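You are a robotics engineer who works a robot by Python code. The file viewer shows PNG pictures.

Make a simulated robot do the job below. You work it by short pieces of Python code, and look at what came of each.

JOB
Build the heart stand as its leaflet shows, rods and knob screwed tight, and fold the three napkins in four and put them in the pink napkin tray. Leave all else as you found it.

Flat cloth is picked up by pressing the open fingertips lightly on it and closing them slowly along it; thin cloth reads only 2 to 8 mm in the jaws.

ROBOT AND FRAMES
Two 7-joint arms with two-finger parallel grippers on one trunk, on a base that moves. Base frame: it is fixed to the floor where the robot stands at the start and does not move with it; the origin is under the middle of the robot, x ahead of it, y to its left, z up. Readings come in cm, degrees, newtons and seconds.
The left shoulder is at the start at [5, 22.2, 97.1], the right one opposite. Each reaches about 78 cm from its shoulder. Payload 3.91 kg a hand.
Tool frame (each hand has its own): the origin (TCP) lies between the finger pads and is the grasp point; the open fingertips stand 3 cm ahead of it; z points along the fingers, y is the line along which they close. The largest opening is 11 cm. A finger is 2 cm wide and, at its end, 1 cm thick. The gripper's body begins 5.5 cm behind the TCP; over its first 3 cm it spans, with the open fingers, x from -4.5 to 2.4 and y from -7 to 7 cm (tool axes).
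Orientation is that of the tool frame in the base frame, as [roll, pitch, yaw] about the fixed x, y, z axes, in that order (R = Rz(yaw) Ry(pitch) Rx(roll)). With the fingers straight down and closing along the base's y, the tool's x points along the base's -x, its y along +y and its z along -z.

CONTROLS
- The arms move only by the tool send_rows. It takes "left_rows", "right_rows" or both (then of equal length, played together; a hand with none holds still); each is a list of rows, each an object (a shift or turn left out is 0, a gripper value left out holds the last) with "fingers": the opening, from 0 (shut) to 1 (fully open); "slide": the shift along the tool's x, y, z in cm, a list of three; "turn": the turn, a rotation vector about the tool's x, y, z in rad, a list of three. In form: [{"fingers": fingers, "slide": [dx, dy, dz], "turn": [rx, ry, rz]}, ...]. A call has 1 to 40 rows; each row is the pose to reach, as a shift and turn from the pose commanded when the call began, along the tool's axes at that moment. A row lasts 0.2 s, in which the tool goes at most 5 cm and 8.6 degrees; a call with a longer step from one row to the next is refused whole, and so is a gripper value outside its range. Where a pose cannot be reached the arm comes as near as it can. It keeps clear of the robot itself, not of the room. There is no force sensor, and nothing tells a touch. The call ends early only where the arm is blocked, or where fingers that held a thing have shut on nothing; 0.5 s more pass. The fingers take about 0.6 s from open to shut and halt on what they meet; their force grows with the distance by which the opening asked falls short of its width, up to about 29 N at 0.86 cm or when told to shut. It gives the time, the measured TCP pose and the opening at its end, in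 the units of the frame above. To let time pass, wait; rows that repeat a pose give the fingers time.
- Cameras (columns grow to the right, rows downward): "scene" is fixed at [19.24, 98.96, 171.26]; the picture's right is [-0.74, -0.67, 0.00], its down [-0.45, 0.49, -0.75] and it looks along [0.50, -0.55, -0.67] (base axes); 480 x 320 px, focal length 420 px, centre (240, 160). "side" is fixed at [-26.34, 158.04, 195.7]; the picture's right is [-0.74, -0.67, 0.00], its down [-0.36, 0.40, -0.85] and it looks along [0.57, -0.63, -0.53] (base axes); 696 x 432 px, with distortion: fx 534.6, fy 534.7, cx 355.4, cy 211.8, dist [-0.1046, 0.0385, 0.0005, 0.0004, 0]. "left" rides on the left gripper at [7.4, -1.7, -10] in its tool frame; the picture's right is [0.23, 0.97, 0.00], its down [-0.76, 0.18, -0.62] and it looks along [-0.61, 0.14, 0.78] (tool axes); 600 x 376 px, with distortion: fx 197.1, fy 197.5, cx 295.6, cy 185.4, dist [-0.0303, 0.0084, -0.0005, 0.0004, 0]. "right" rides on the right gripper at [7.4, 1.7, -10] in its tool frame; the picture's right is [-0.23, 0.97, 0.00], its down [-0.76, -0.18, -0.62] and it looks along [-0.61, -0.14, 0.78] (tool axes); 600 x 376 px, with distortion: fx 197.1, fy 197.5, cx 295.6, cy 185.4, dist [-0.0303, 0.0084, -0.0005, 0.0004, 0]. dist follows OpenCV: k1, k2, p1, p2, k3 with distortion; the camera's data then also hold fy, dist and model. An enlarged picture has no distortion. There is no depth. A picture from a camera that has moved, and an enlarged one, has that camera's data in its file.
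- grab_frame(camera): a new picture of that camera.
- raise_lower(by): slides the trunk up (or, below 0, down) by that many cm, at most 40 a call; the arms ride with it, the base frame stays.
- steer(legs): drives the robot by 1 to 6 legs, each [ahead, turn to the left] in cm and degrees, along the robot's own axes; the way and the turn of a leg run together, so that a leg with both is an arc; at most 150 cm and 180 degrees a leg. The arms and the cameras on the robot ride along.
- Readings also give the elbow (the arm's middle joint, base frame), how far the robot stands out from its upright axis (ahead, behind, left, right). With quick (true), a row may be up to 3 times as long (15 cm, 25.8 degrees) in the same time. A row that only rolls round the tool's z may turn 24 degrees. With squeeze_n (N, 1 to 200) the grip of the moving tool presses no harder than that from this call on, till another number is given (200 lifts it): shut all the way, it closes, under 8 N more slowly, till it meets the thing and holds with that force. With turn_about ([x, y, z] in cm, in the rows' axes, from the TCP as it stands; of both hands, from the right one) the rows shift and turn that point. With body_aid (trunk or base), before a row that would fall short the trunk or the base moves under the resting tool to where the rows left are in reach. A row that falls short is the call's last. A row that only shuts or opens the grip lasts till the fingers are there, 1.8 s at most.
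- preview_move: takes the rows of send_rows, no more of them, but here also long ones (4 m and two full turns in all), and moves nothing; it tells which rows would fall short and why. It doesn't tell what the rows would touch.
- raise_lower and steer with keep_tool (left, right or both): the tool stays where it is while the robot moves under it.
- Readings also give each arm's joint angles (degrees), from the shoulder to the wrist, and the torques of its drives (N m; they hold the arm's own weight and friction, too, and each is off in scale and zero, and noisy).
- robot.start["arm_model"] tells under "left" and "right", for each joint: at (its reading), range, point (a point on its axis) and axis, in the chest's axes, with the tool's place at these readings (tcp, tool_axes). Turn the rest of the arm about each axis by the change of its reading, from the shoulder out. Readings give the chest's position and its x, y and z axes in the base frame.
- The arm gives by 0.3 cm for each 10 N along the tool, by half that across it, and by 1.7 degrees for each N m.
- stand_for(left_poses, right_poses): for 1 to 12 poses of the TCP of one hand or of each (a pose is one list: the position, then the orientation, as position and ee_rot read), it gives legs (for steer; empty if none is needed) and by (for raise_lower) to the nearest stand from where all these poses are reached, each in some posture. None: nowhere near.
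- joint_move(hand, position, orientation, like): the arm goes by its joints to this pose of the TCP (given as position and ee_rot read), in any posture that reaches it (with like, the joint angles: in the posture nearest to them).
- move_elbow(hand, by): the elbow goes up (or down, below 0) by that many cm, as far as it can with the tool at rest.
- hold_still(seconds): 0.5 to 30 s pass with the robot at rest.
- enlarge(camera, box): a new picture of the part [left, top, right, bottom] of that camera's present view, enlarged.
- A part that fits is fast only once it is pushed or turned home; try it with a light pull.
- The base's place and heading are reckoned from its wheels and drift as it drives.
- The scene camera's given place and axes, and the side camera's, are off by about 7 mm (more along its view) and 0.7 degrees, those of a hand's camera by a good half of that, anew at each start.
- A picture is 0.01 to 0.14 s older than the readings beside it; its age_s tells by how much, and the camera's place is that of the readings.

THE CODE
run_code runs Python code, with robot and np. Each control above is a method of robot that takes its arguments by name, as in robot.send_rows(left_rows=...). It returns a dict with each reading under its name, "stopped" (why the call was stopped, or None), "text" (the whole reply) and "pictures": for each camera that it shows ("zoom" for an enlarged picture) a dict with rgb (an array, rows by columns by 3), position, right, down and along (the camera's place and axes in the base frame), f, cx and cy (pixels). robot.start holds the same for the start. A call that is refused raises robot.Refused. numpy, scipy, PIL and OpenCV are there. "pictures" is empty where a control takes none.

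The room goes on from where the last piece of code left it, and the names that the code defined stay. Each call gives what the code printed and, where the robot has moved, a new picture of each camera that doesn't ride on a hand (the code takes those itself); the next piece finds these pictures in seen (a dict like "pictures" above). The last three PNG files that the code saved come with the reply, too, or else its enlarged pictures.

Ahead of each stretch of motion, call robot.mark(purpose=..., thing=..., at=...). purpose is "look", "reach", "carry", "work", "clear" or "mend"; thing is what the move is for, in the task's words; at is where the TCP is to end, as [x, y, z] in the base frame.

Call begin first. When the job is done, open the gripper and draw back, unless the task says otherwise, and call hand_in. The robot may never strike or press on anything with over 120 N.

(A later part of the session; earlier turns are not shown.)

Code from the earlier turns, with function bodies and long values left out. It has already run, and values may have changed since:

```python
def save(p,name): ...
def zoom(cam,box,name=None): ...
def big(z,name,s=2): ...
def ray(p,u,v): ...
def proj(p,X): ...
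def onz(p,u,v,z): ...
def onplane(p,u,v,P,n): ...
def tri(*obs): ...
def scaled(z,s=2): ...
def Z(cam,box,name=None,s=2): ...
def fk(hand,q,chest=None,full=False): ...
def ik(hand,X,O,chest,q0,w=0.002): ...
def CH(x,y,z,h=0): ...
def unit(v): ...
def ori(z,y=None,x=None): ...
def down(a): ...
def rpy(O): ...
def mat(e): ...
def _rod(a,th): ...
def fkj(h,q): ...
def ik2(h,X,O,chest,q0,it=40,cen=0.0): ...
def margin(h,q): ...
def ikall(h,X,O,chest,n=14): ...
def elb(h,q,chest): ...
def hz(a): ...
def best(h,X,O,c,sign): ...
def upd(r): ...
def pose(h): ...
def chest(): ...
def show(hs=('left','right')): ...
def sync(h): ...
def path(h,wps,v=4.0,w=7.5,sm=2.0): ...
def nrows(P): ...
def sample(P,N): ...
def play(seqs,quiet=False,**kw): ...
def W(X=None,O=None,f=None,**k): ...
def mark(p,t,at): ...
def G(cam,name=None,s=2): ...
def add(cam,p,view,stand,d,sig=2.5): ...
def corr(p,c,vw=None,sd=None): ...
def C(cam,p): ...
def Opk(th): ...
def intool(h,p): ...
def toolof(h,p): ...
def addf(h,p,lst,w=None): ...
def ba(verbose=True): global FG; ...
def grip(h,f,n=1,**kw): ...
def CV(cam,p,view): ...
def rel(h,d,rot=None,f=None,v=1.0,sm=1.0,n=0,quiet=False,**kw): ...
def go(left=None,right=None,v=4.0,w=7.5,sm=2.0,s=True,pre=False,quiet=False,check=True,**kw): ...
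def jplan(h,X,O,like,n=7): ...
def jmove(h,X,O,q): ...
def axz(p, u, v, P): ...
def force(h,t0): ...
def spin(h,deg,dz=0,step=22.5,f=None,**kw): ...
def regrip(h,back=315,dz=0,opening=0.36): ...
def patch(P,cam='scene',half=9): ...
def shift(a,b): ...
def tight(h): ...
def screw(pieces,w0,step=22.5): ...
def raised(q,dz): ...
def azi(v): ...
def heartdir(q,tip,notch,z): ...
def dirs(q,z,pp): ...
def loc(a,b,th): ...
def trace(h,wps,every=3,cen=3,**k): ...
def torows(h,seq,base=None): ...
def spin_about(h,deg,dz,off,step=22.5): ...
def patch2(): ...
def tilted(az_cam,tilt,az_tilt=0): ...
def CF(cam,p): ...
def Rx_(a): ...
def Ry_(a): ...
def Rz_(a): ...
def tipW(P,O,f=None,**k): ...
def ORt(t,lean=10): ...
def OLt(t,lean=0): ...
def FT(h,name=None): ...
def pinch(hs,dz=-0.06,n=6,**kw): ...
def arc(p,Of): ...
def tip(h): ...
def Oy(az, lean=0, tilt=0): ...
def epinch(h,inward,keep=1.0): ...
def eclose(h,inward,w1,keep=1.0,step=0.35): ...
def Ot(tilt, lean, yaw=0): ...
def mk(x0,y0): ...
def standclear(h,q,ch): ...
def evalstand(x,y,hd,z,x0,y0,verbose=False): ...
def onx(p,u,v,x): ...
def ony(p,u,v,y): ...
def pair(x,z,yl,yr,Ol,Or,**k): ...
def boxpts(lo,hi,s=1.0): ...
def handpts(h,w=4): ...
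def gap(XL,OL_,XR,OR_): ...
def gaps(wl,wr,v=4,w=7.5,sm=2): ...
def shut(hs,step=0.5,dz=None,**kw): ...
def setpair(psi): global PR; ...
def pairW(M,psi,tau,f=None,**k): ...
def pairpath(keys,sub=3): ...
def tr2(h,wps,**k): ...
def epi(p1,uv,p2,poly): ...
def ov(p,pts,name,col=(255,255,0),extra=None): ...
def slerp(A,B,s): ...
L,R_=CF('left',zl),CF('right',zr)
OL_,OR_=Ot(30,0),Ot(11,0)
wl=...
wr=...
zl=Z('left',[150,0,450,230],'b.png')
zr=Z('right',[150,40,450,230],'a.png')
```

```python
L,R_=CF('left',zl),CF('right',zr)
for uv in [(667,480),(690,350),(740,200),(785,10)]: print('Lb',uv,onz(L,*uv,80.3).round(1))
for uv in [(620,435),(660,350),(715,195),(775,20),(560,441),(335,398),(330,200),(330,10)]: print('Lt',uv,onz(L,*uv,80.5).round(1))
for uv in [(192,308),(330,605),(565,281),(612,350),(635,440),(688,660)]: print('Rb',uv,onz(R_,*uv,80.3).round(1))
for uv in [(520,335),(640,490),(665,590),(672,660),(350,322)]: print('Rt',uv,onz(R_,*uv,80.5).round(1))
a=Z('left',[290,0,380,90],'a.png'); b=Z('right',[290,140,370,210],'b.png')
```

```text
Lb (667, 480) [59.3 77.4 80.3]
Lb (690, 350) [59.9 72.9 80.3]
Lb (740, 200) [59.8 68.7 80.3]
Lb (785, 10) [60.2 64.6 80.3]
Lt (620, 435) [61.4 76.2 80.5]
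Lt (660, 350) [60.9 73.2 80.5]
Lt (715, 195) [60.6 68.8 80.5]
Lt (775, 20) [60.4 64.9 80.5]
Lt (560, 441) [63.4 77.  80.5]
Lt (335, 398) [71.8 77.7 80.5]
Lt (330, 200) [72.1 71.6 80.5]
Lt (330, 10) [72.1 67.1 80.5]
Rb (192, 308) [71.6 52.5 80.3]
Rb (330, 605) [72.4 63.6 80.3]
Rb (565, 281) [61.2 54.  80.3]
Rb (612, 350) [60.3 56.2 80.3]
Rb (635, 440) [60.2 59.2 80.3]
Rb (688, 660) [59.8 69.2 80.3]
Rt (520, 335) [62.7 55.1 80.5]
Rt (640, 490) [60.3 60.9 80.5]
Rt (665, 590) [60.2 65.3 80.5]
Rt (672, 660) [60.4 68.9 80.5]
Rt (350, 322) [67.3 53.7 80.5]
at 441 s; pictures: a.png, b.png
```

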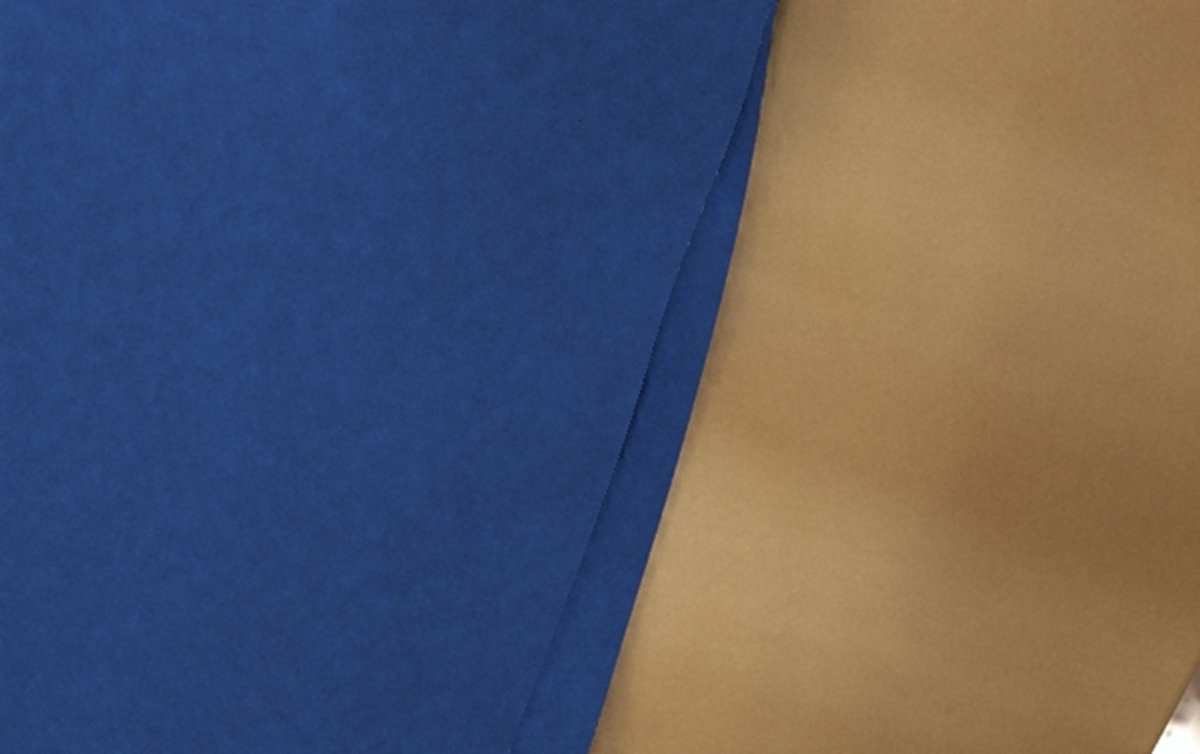

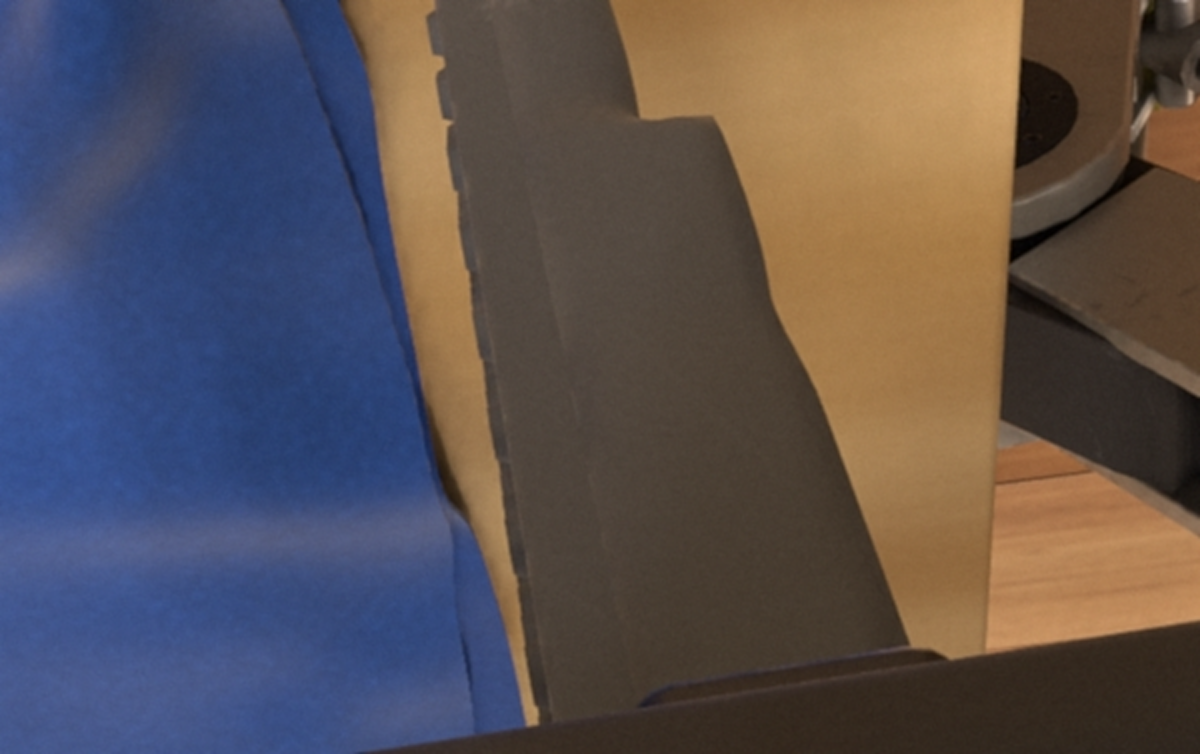

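```python
yaw=0.0
OF=Rz_(yaw-90)@Ot(0,30); ON=Rz_(yaw-90)@Ot(0,0); fo=4.6/11
FAR=np.array([71.15,65.1,80.6]); NEAR=np.array([60.3,65.6,80.05])
wl=[tipW([68,69,88],slerp(Ot(10,5),OF,0.7),fo),tipW(FAR+[-1.6,0,2.0],OF,fo),tipW(FAR+[-1.6,0,0.12],OF,v=1),tipW(FAR+[0,0,0.1],OF,v=0.6)]
wr=[tipW([59.5,59,88],slerp(Ot(0,0),ON,0.5),fo,n=9),tipW(NEAR+[-0.5,0,4],ON,fo,n=8),tipW(NEAR+[0,0,2.5],ON,fo,n=4)]
go(left=wl,right=wr,pre=True,sm=0.6); gaps(wl,wr,sm=0.6); tr2('right',wr); trace('left',wl,every=4); trace('right',wr,every=4)
```

```text
22 rows: every row is in reach
gaps [np.float64(7.0), np.float64(6.1), np.float64(5.2), np.float64(4.4), np.float64(3.7), np.float64(3.1), np.float64(2.6), np.float64(2.3), np.float64(2.1), np.float64(2.0), np.float64(2.0), np.float64(1.7), np.float64(1.5), np.float64(1.2), np.float64(1.6), np.float64(2.1), np.float64(2.3), np.float64(2.4), np.float64(2.6), np.float64(2.9), np.float64(3.3), np.float64(3.5)]
right stand clearance 8.0 end q [  85.   36. -107.  132.   73.  -78.  101.] 0.0
1 [61.62 76.07 91.38] [ 111.   13. -115.  127.  -97.   59.   19.] 0.0 [ 63. 103. 124.]
5 [64.67 73.33 91.14] [ 103.   15. -110.  113.  -83.   59.  -26.] 0.0 [ 64. 104. 120.]
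9 [67.96 70.36 90.88] [  93.    9. -103.   91.  -69.   72.  -70.] 0.0 [ 65. 101. 115.]
13 [70.42 66.43 86.92] [  83.   -9. -101.   58.  -65.   88. -111.] 0.0 [ 65.  92. 110.]
17 [71.54 65.1  83.34] [  77.  -19. -103.   36.  -67.   94. -128.] 0.0 [ 63.  86. 107.]
20 [72.65 65.1  83.3 ] [  76.  -23. -102.   28.  -68.   96. -133.] 0.0 [ 62.  85. 107.]
1 [60.88 54.73 91.44] [ 103.   64. -113.  142.   84.  -78.   -9.] 0.0 [ 54.  27. 116.]
5 [60.29 56.55 91.25] [  99.   60. -110.  142.   83.  -79.   15.] 0.0 [ 56.  29. 116.]
9 [59.66 58.51 91.05] [  97.   55. -108.  142.   83.  -80.   41.] 0.0 [ 58.  30. 116.]
13 [59.61 61.47 89.52] [  93.   47. -107.  140.   80.  -79.   69.] 0.0 [ 61.  33. 114.]
17 [59.76 64.78 87.54] [  88.   38. -106.  135.   76.  -79.   96.] 0.0 [ 63.  37. 112.]
21 [60.17 65.6  85.92] [  85.   36. -107.  133.   74.  -78.  102.] 0.0 [ 64.  38. 111.]
23 [60.3  65.6  85.55] [  85.   36. -107.  132.   73.  -78.  101.] 0.0 [ 64.  38. 111.]
at 441 s; pictures: scene, side
```

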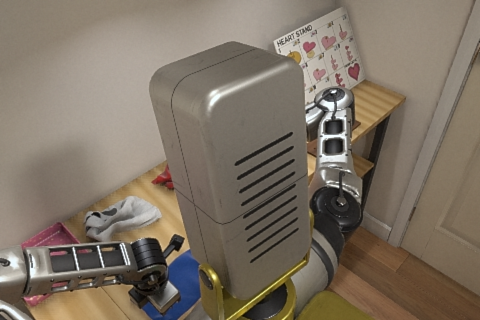

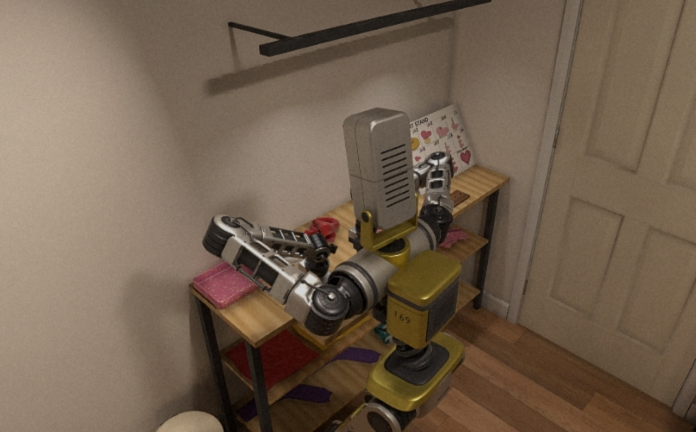

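```python
wr=[tipW([59.7,58.5,88],slerp(Ot(0,0),ON,0.5),fo,n=9),tipW(NEAR+[-1.7,-0.5,4],ON,fo,n=8),tipW(NEAR+[-0.3,0,2.5],ON,fo,n=5)]
gaps(wl,wr,sm=0.6); mark('reach','blue napkin, middle line',FAR-3*OF[:,2])
go(left=wl,right=wr,sm=0.6); print(tip('left'),tip('right'))
zl=Z('left',[150,0,450,230],'b.png'); zr=Z('right',[150,40,450,230],'a.png')
```

```text
gaps [np.float64(7.0), np.float64(6.2), np.float64(5.4), np.float64(4.6), np.float64(3.9), np.float64(3.3), np.float64(2.9), np.float64(2.5), np.float64(2.3), np.float64(2.2), np.float64(2.1), np.float64(2.2), np.float64(2.0), np.float64(2.1), np.float64(2.2), np.float64(2.7), np.float64(3.4), np.float64(3.5), np.float64(3.2), np.float64(3.3), np.float64(3.5), np.float64(3.7), np.float64(3.8)]
left [72.71, 65.17, 83.33] [179.8, -29.9, -179.6] w 4.53 q [76.9, -22.7, -104.8, 28.0, -65.0, 95.0, -132.6] tq [13.68, -1.09, 1.82, -1.51, 0.27, 0.3, -0.03] elb [62.4, 84.9, 107.3]
right [60.08, 65.6, 85.6] [179.9, 0.1, 179.8] w 4.56 q [89.4, 34.9, -111.5, 132.7, 74.3, -74.4, 103.2] tq [8.38, -0.96, 5.03, 1.95, 0.03, -0.05, 0.02] elb [64.4, 38.2, 112.8]
t 446.2 stopped None base [32.07, 74.83, 2.7] chest [32.03, 74.4, 113.82]
left err [0.06 0.07 0.03] [ 0.17 -0.1   0.3 ]
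right err [0.08 0.   0.05] [ 0.1 -0.1 -0.2]
[71.21 65.17 80.73] [60.09 65.61 82.6 ]
at 446 s; pictures: scene, side, b.png, a.png
```

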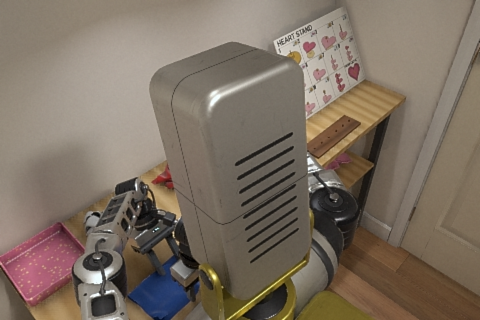

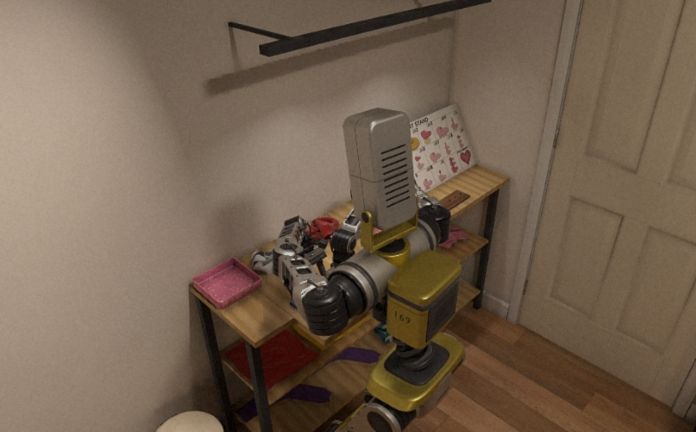

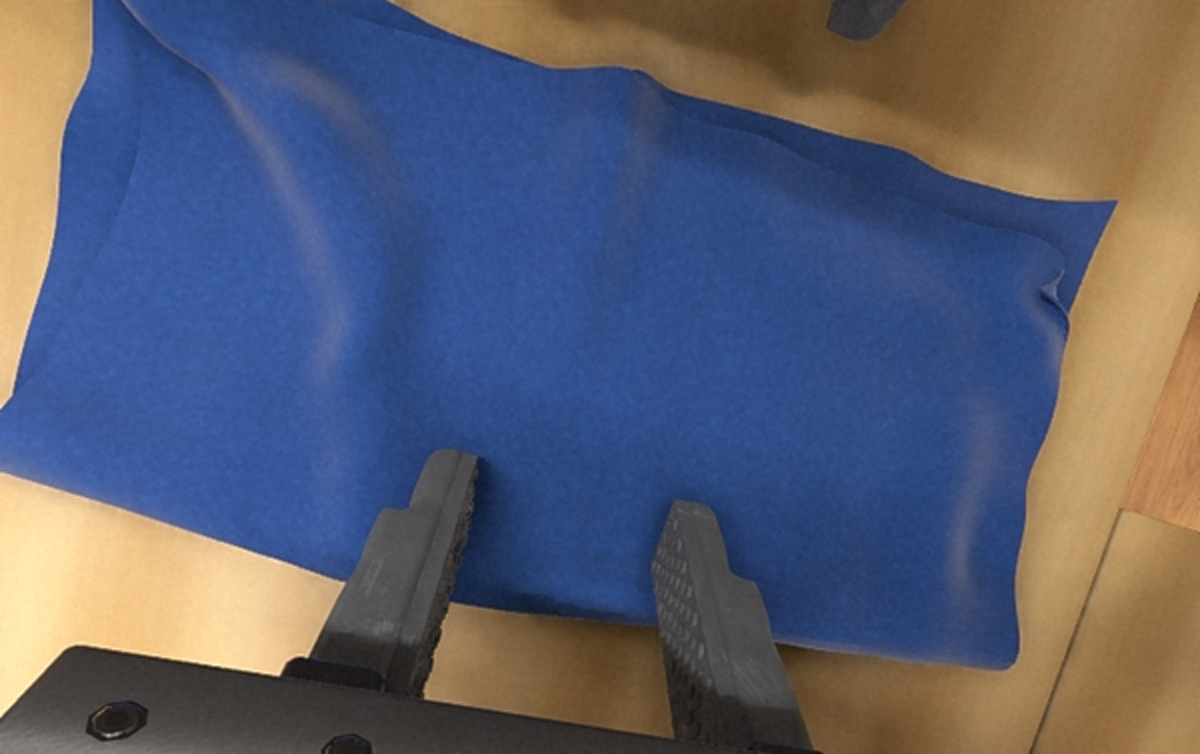

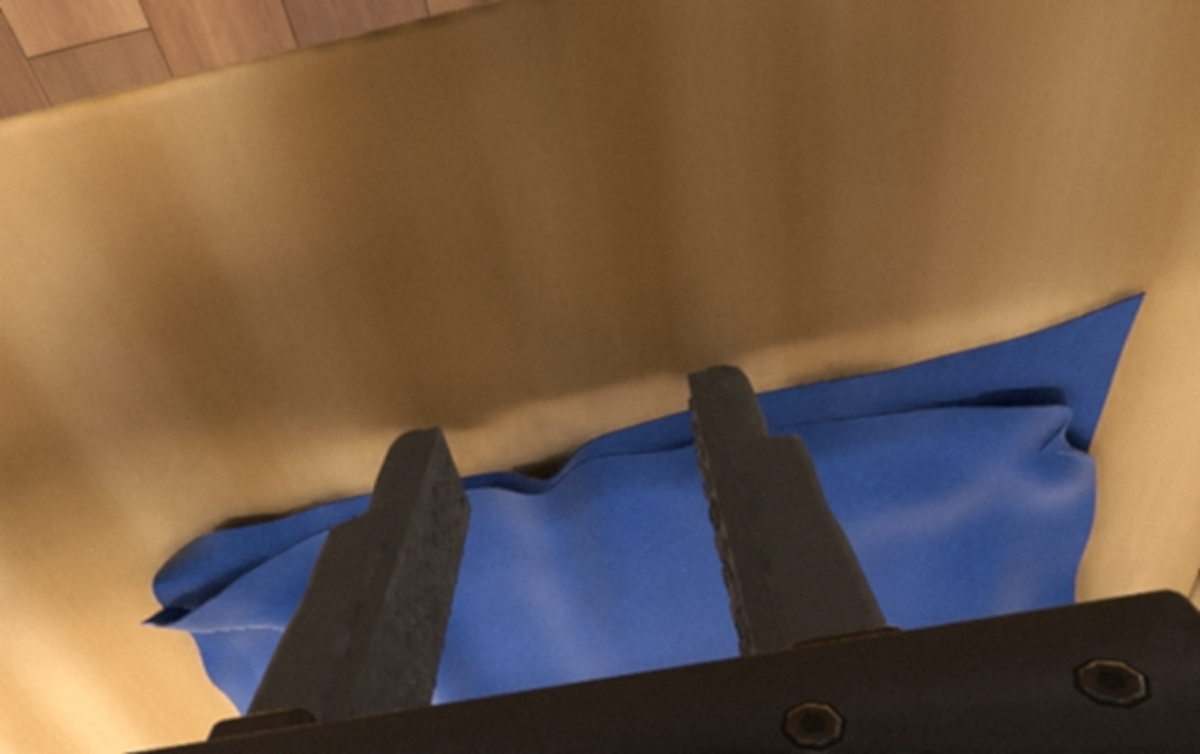

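```python
L,R_=CF('left',zl),CF('right',zr)
for uv in [(1142,292),(900,367),(760,394),(640,425),(540,478),(470,478),(370,495),(220,527),(155,580)]: print('Rb',uv,onz(R_,*uv,80.3).round(2))
for uv in [(1068,408),(940,407),(780,427),(690,447),(590,459),(540,493),(470,488),(325,532)]: print('Rt',uv,onz(R_,*uv,80.5).round(2))
for uv in [(1015,668),(790,645),(640,623),(460,603),(340,580),(5,473)]: print('crease',uv,onz(L,*uv,80.4).round(2))
a=Z('right',[250,130,350,190],'a.png')
```

```text
Rb (1142, 292) [60.55 77.21 80.3 ]
Rb (900, 367) [61.09 72.53 80.3 ]
Rb (760, 394) [61.04 69.56 80.3 ]
Rb (640, 425) [61.19 66.87 80.3 ]
Rb (540, 478) [62.03 64.32 80.3 ]
Rb (470, 478) [61.66 62.71 80.3 ]
Rb (370, 495) [61.57 60.22 80.3 ]
Rb (220, 527) [61.61 56.24 80.3 ]
Rb (155, 580) [62.76 53.72 80.3 ]
Rt (1068, 408) [62.78 76.06 80.5 ]
Rt (940, 407) [62.13 73.34 80.5 ]
Rt (780, 427) [61.84 69.9  80.5 ]
Rt (690, 447) [61.89 67.88 80.5 ]
Rt (590, 459) [61.68 65.61 80.5 ]
Rt (540, 493) [62.31 64.26 80.5 ]
Rt (470, 488) [61.8  62.69 80.5 ]
Rt (325, 532) [62.21 58.82 80.5 ]
crease (1015, 668) [72.9  78.52 80.4 ]
crease (790, 645) [73.47 71.73 80.4 ]
crease (640, 623) [73.64 67.55 80.4 ]
crease (460, 603) [73.99 62.96 80.4 ]
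crease (340, 580) [73.98 60.06 80.4 ]
crease (5, 473) [72.99 52.72 80.4 ]
at 446 s; pictures: a.png
```

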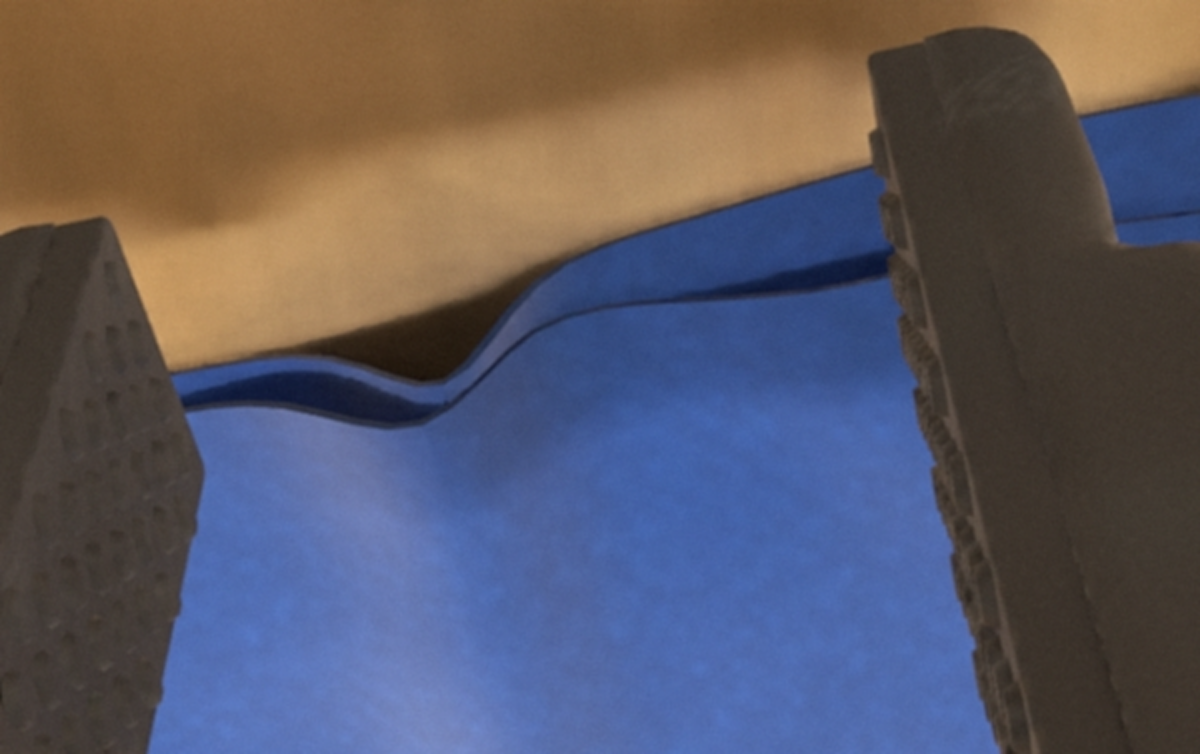

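```python
mark('work','blue napkin, bare the bottom layer',[60,69,83])
P0=np.array([60.68,69.2,80.05]); O1=Rz_(-2.5)@ON
wr=[tipW(P0+[-0.1,-0.3,1.2],ON,fo,n=3),tipW(P0,ON,fo,n=3),tipW(P0+[0,0,-0.01],ON,fo,n=1),tipW(P0+[-0.95,0,0],O1,fo,n=4),tipW(P0+[-0.95,0,0.01],O1,fo,n=1),tipW(P0+[-1.0,-0.3,1.3],O1,fo,n=2),tipW([60.2,65.7,82.0],ON,fo,n=3)]
go(right=wr,sm=0.2,s=False); print(tip('left'),tip('right'))
zl=Z('left',[150,0,450,230],'b.png'); zr=Z('right',[150,40,450,230],'a.png'); zz=Z('right',[250,130,350,190],'c.png')
```

```text
right [60.26, 65.66, 85.0] [179.9, 0.1, 179.9] w 4.56 q [88.7, 34.7, -112.1, 131.9, 73.4, -73.8, 102.8] tq [8.64, -0.98, 5.22, 1.34, 0.19, -0.04, -0.01] elb [64.4, 38.3, 112.5]
t 450.3 stopped None base [32.07, 74.83, 2.7] chest [32.03, 74.4, 113.83]
right err [ 0.06 -0.04  0.  ] [ 0.1 -0.1 -0.1]
[71.22 65.18 80.74] [60.27 65.67 82.  ]
at 450 s; pictures: scene, side, b.png, a.png, c.png
```

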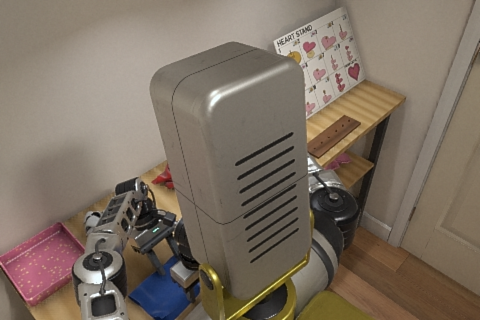

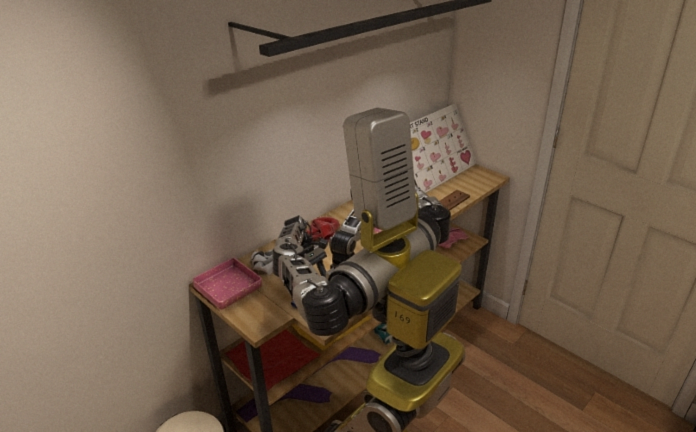

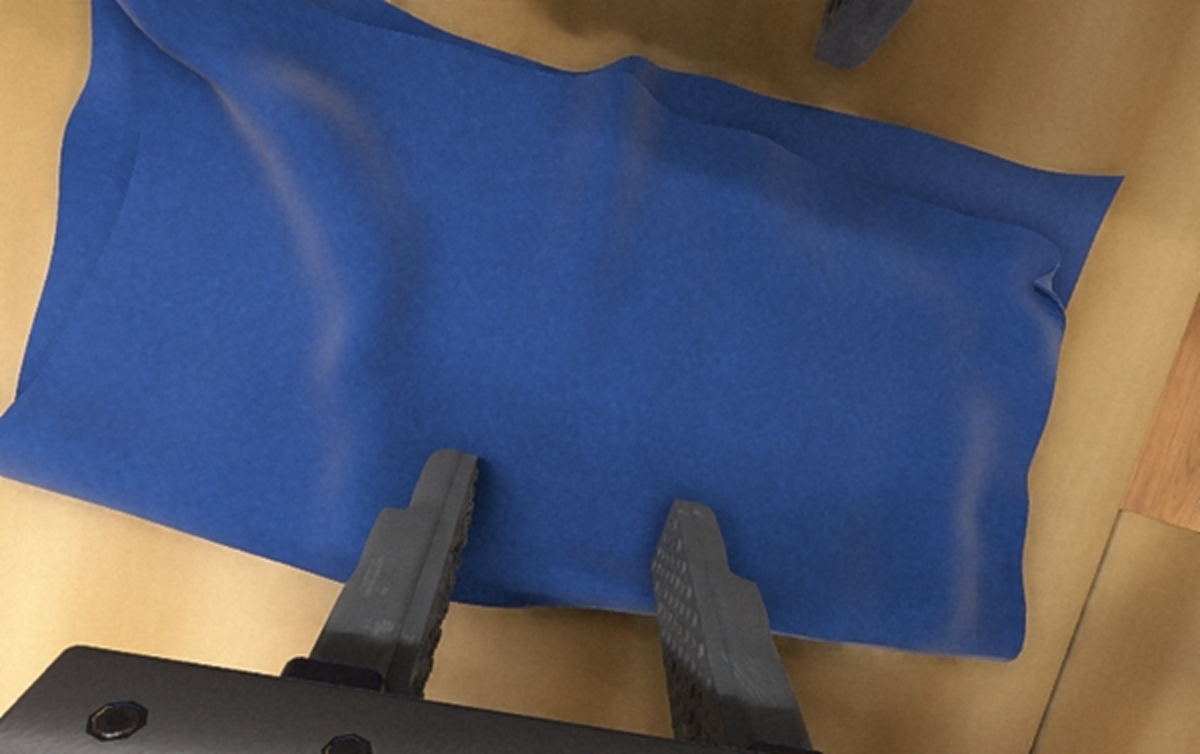

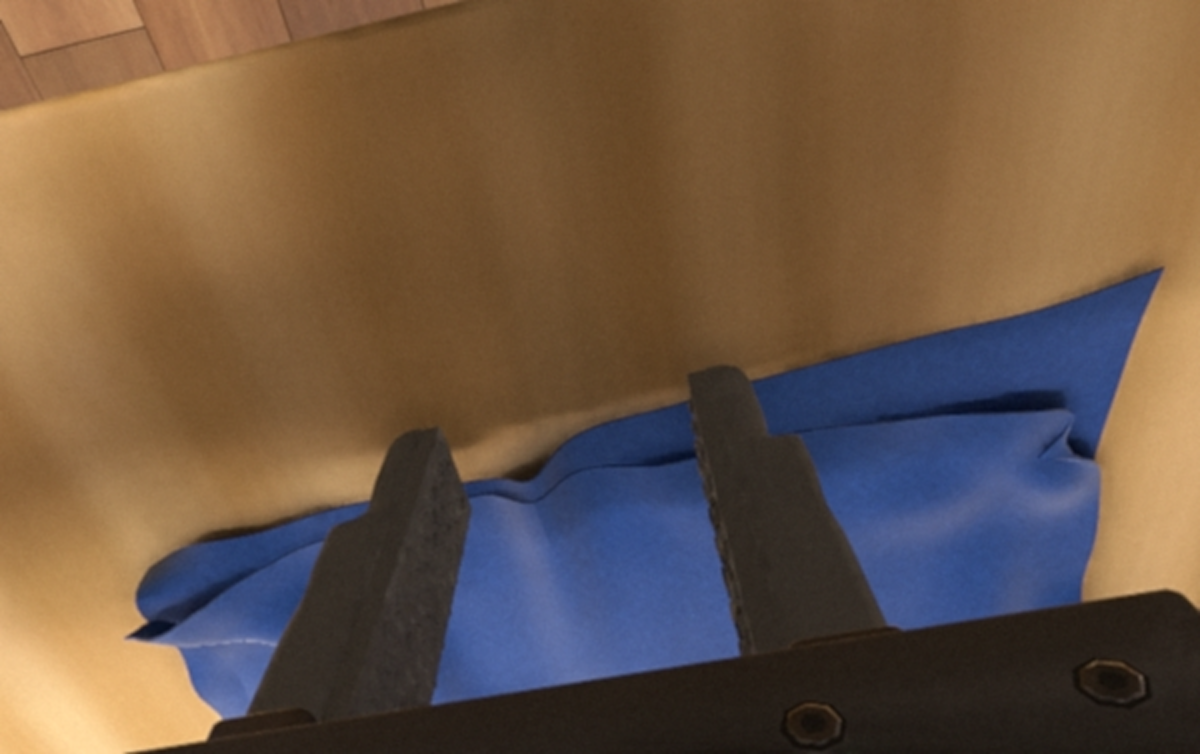

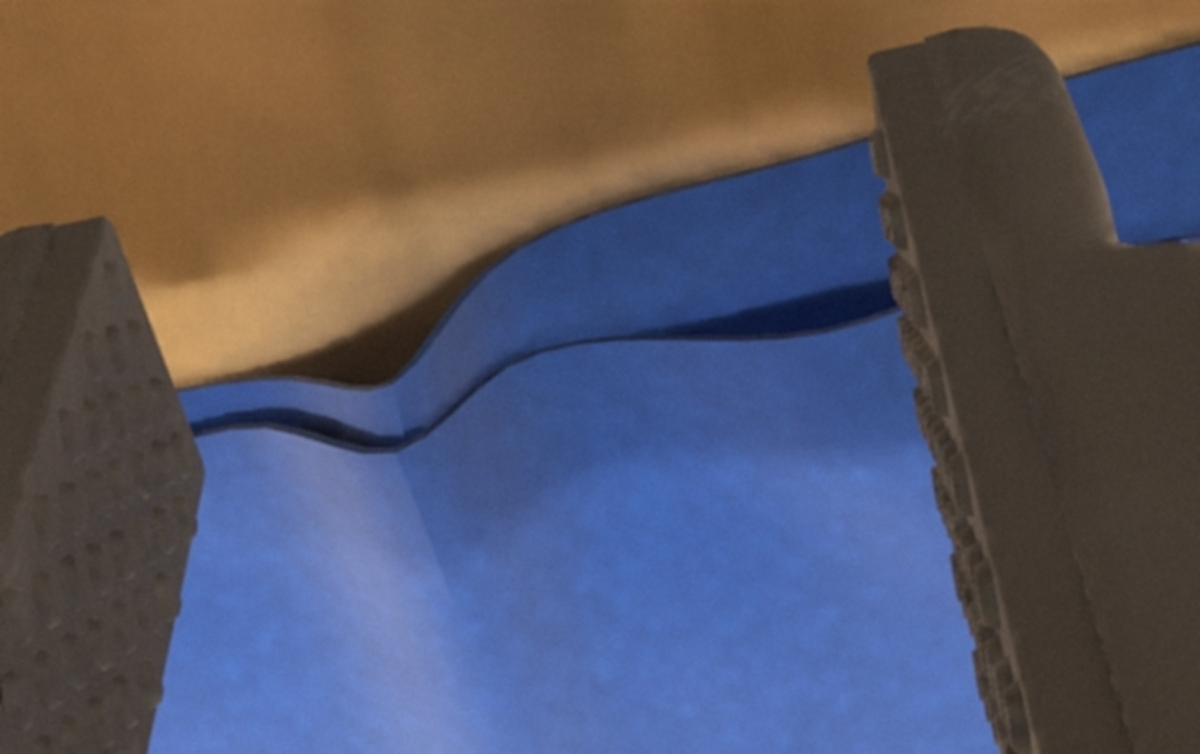

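```python
R_=CF('right',zr); RZ=CF('right',zz)
for uv in [(1162,268),(900,341),(760,378),(360,503),(200,543)]: print('Rb',uv,onz(R_,*uv,80.25).round(2))
for uv in [(320,543),(810,432),(940,413)]: print('Rt',uv,onz(R_,*uv,80.5).round(2))
for uv in [(860,142),(600,212),(500,262),(390,385),(290,377),(185,390)]: print('Zb',uv,onz(RZ,*uv,80.25).round(2))
for uv in [(890,312),(780,337),(600,341),(510,366),(390,450),(270,426),(200,434)]: print('Zt',uv,onz(RZ,*uv,80.45).round(2))
```

```text
Rb (1162, 268) [60.06 77.21 80.25]
Rb (900, 341) [60.42 72.4  80.25]
Rb (760, 378) [60.58 69.58 80.25]
Rb (360, 503) [61.62 60.22 80.25]
Rb (200, 543) [61.83 55.98 80.25]
Rt (320, 543) [62.32 58.96 80.5 ]
Rt (810, 432) [61.94 70.49 80.5 ]
Rt (940, 413) [62.1  73.18 80.5 ]
Zb (860, 142) [60.76 67.97 80.25]
Zb (600, 212) [60.89 66.11 80.25]
Zb (500, 262) [61.11 65.33 80.25]
Zb (390, 385) [61.92 64.29 80.25]
Zb (290, 377) [61.69 63.59 80.25]
Zb (185, 390) [61.63 62.79 80.25]
Zt (890, 312) [62.02 67.98 80.45]
Zt (780, 337) [62.05 67.18 80.45]
Zt (600, 341) [61.79 65.91 80.45]
Zt (510, 366) [61.85 65.23 80.45]
Zt (390, 450) [62.35 64.18 80.45]
Zt (270, 426) [61.95 63.37 80.45]
Zt (200, 434) [61.9  62.84 80.45]
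at 450 s; pictures: none, as the robot has not moved
```

```python
P0=np.array([60.95,62.1,80.02]); O0=Rz_(3.8)@ON; O1=Rz_(-2.5)@ON
wr=[tipW(P0+[-0.05,0.2,1.1],O0,fo,n=3),tipW(P0,O0,fo,n=3),tipW(P0+[0,0,-0.01],O0,fo,n=1),tipW(P0+[-0.9,0,0],O1,fo,n=4),tipW(P0+[-0.92,0,0.01],O1,fo,n=2),tipW(P0+[-0.95,0.3,1.3],O1,fo,n=2),tipW([60.3,65.6,81.8],ON,fo,n=3)]
gaps([W(*pose('left'))],wr)
go(right=wr,sm=0.2,s=False); print(tip('left'),tip('right'))
zl=Z('left',[150,0,450,230],'b.png'); zr=Z('right',[150,40,450,230],'a.png'); zz=Z('right',[250,130,350,190],'c.png')
```

```text
gaps [np.float64(3.5), np.float64(3.4), np.float64(3.2), np.float64(3.2), np.float64(3.2), np.float64(3.2), np.float64(3.1), np.float64(3.2), np.float64(3.4), np.float64(3.6), np.float64(3.8), np.float64(4.0), np.float64(4.0), np.float64(4.0), np.float64(4.1), np.float64(3.9), np.float64(3.8), np.float64(3.7), np.float64(3.6), np.float64(3.6)]
right [60.35, 65.67, 84.82] [-179.7, -0.1, 179.9] w 4.56 q [88.5, 34.3, -112.3, 131.4, 73.5, -73.9, 102.7] tq [8.85, -0.48, 5.15, 2.28, 0.1, 0.03, -0.02] elb [64.5, 38.5, 112.4]
t 454.4 stopped None base [32.07, 74.83, 2.7] chest [32.04, 74.4, 113.86]
right err [0.05 0.07 0.02] [-0.3  0.1 -0.1]
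[71.23 65.17 80.74] [60.34 65.65 81.82]
at 454 s; pictures: scene, side, b.png, a.png, c.png
```

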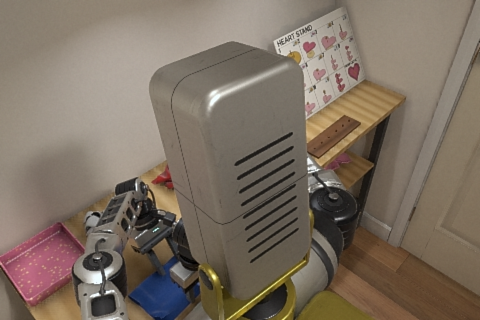

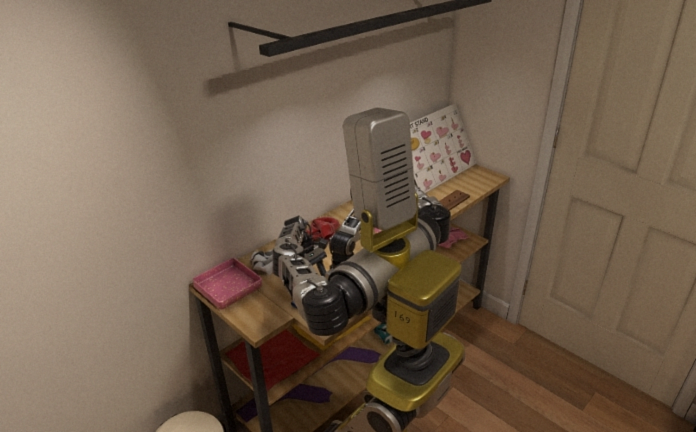

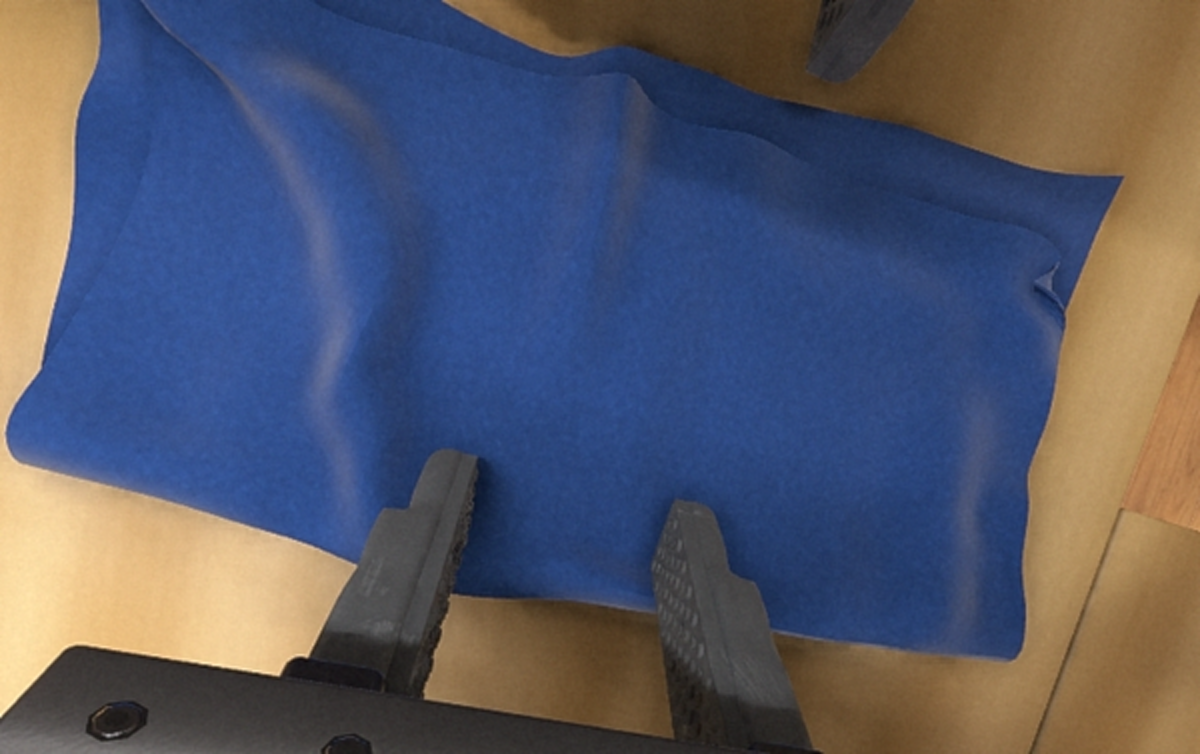

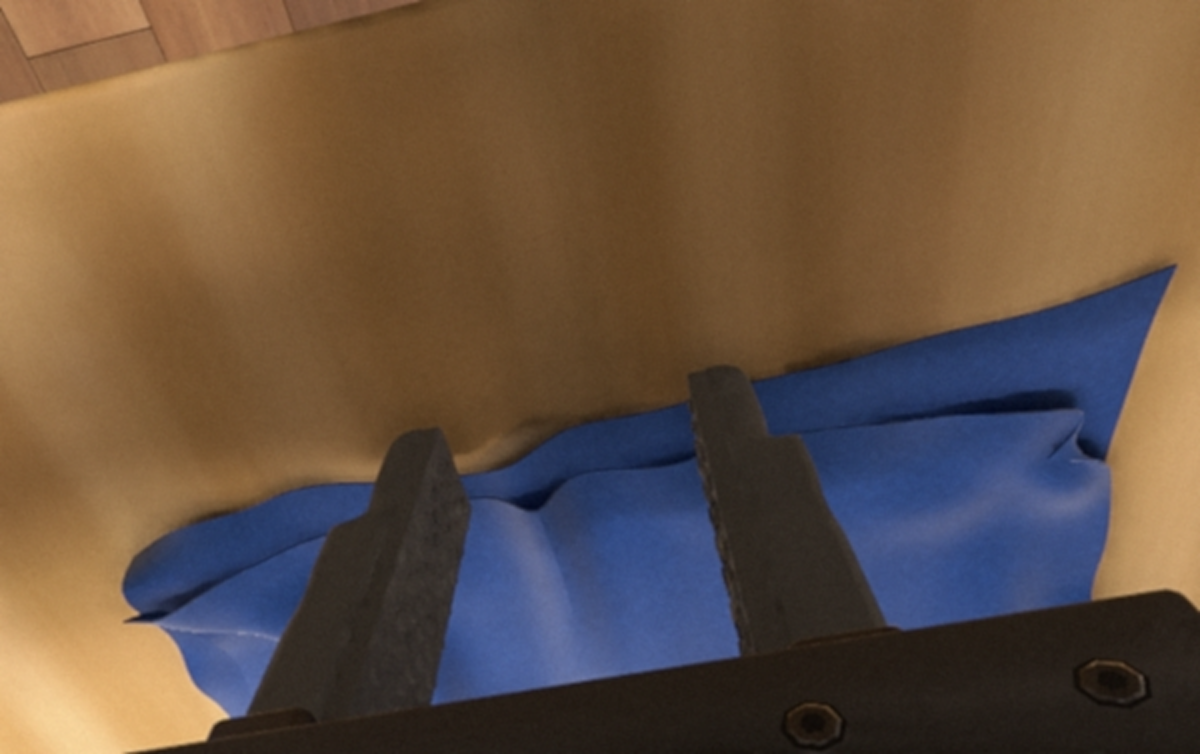

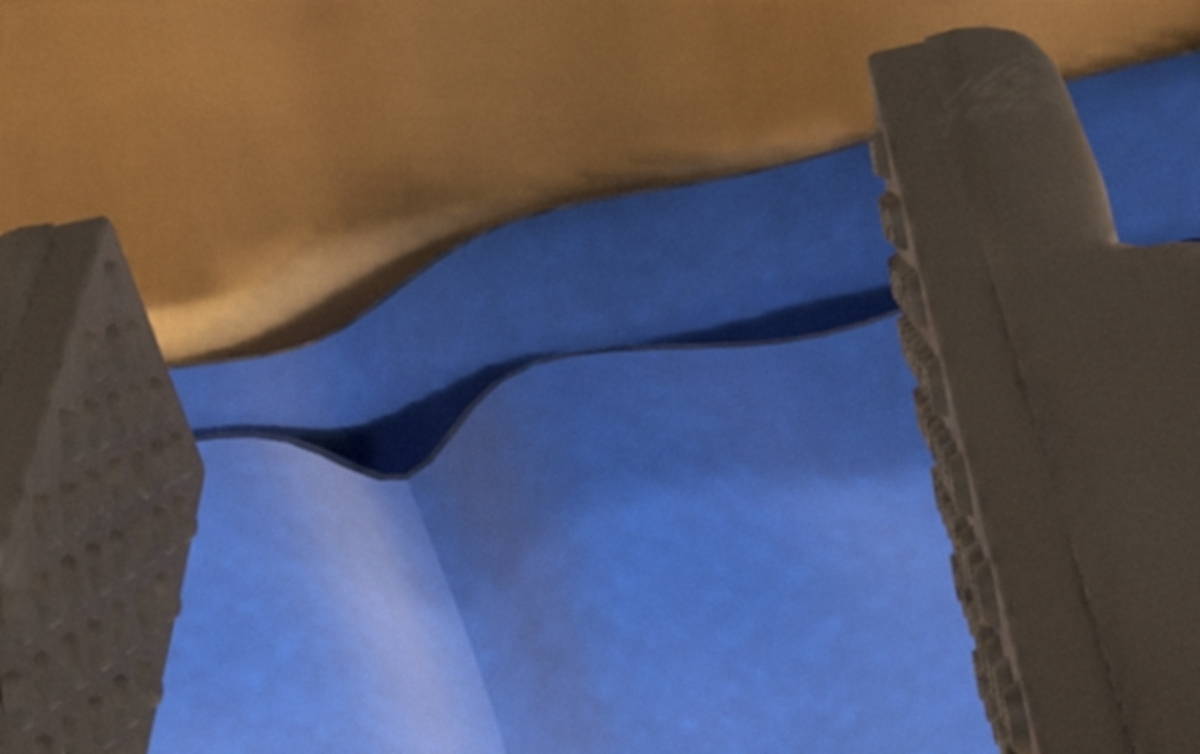

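```python
R_=CF('right',zr); RZ=CF('right',zz); L=CF('left',zl)
for uv in [(1174,265),(760,379),(368,484),(300,488),(200,522),(123,585)]: print('Rb',uv,onz(R_,*uv,80.25).round(2))
for uv in [(325,538),(810,432)]: print('Rt',uv,onz(R_,*uv,80.5).round(2))
for uv in [(860,143),(600,197),(480,236),(330,335),(250,357),(175,368)]: print('Zb',uv,onz(RZ,*uv,80.25).round(2))
for uv in [(890,314),(780,342),(600,351),(520,368),(400,478),(270,438),(200,438)]: print('Zt',uv,onz(RZ,*uv,80.45).round(2))
for uv in [(1015,658),(790,635),(640,610),(460,595),(340,555),(12,455),(78,130),(1065,315)]: print('L',uv,onz(L,*uv,80.4).round(2))
for a_,b_ in [((625,74),(400,478)),((622,47),(330,335))]: print(tri((L,*a_),(RZ,*b_)))
```

```text
Rb (1174, 265) [60.01 77.23 80.25]
Rb (760, 379) [60.58 69.53 80.25]
Rb (368, 484) [61.16 60.67 80.25]
Rb (300, 488) [60.91 59.11 80.25]
Rb (200, 522) [61.26 56.38 80.25]
Rb (123, 585) [62.57 53.47 80.25]
Rt (325, 538) [62.19 59.21 80.5 ]
Rt (810, 432) [61.89 70.43 80.5 ]
Zb (860, 143) [60.74 67.95 80.25]
Zb (600, 197) [60.75 66.13 80.25]
Zb (480, 236) [60.86 65.25 80.25]
Zb (330, 335) [61.39 64.   80.25]
Zb (250, 357) [61.44 63.38 80.25]
Zb (175, 368) [61.4  62.82 80.25]
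Zt (890, 314) [61.99 67.96 80.45]
Zt (780, 342) [62.04 67.17 80.45]
Zt (600, 351) [61.83 65.9  80.45]
Zt (520, 368) [61.84 65.31 80.45]
Zt (400, 478) [62.57 64.22 80.45]
Zt (270, 438) [62.02 63.38 80.45]
Zt (200, 438) [61.9  62.87 80.45]
L (1015, 658) [72.64 78.42 80.4 ]
L (790, 635) [73.22 71.65 80.4 ]
L (640, 610) [73.32 67.47 80.4 ]
L (460, 595) [73.81 62.91 80.4 ]
L (340, 555) [73.39 59.96 80.4 ]
L (12, 455) [72.58 52.82 80.4 ]
L (78, 130) [65.71 53.58 80.4 ]
L (1065, 315) [63.65 76.73 80.4 ]
(array([62.05, 64.38, 81.27]), array([0.03, 0.03]))
(array([61.17, 64.16, 80.67]), array([0.05, 0.05]))
at 454 s; pictures: none, as the robot has not moved
```

```python
fo=5.2/11; FAR=np.array([71.95,65.35,80.52]); NEAR=np.array([60.7,65.2,80.03])
wl=[tipW([71.3,65.2,81.5],OF,n=2),tipW(FAR+[0,0,0.9],OF,fo,n=2),tipW(FAR,OF,fo,n=3)]
wr=[tipW(NEAR+[0,0,1.0],ON,fo,n=4),tipW(NEAR,ON,fo,n=3)]
mark('reach','blue napkin, middle line',NEAR+[0,0,3])
go(left=wl,right=wr,sm=0.2,s=False); print(tip('left'),tip('right'))
zz=Z('right',[250,130,350,190],'c.png'); zl=Z('left',[220,100,380,220],'b.png')
```

```text
Traceback (most recent call last):
  File "code202", line 5, in <module>
    go(left=wl,right=wr,sm=0.2,s=False); print(tip('left'),tip('right'))
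    ~~^^^^^^^^^^^^^^^^^^^^^^^^^^^^^^^^^
  File "code32", line 15, in go
    if not ok: raise RuntimeError('preview: '+r['text'])
               ^^^^^^^^^^^^^^^^^^^^^^^^^^^^^^^^^^^^^^^^^
RuntimeError: preview: left hand would fall short: row 8 (row 8: joint 2 at its end (1 is at the shoulder); short by 0.4 cm and 0.0 degrees; the last pose is in reach with the trunk moved by -5.0 cm; with body_aid the robot looks for a place from which the rows are in reach)
at 454 s; pictures: scene, side
```

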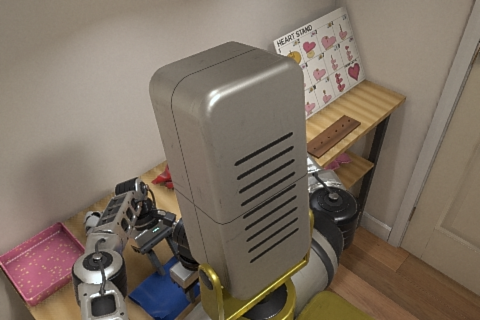

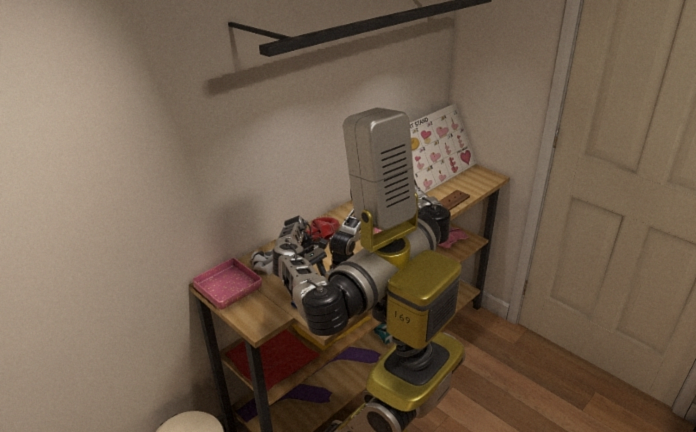

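```python
OF=Rz_(-90)@Ot(0,25); FAR=np.array([71.95,65.35,80.47])
wl=[tipW([71.3,65.2,81.5],Rz_(-90)@Ot(0,28),n=2),tipW(FAR+[0,0,0.9],OF,fo,n=2),tipW(FAR,OF,fo,n=3)]
print(gap(wl[-1]['X'],OF,wr[-1]['X'],ON))
go(left=wl,right=wr,sm=0.2,s=False); print(tip('left'),tip('right'))
zz=Z('right',[250,130,350,190],'c.png'); zl=Z('left',[220,100,380,220],'b.png')
```

```text
2.8179368662259234
left [73.22, 65.28, 83.35] [179.9, -25.0, -180.0] w 5.04 q [78.9, -19.3, -105.4, 36.5, -67.0, 90.1, -128.8] tq [11.74, -0.27, 1.68, -1.52, -0.08, -0.25, -0.12] elb [63.3, 86.5, 108.1]
right [60.74, 65.22, 83.1] [-179.8, 0.0, 179.9] w 5.16 q [86.4, 34.9, -113.9, 129.6, 70.6, -72.5, 101.3] tq [8.72, -0.41, 4.75, 2.15, 0.16, 0.03, -0.04] elb [64.2, 38.2, 111.5]
t 456.3 stopped None base [32.07, 74.83, 2.7] chest [31.99, 74.39, 113.88]
left err [ 0.   -0.07  0.16] [ 0.09  0.   -0.04]
right err [0.04 0.02 0.07] [-0.2  0.  -0.1]
[71.95 65.29 80.63] [60.74 65.21 80.1 ]
at 456 s; pictures: scene, side, c.png, b.png
```

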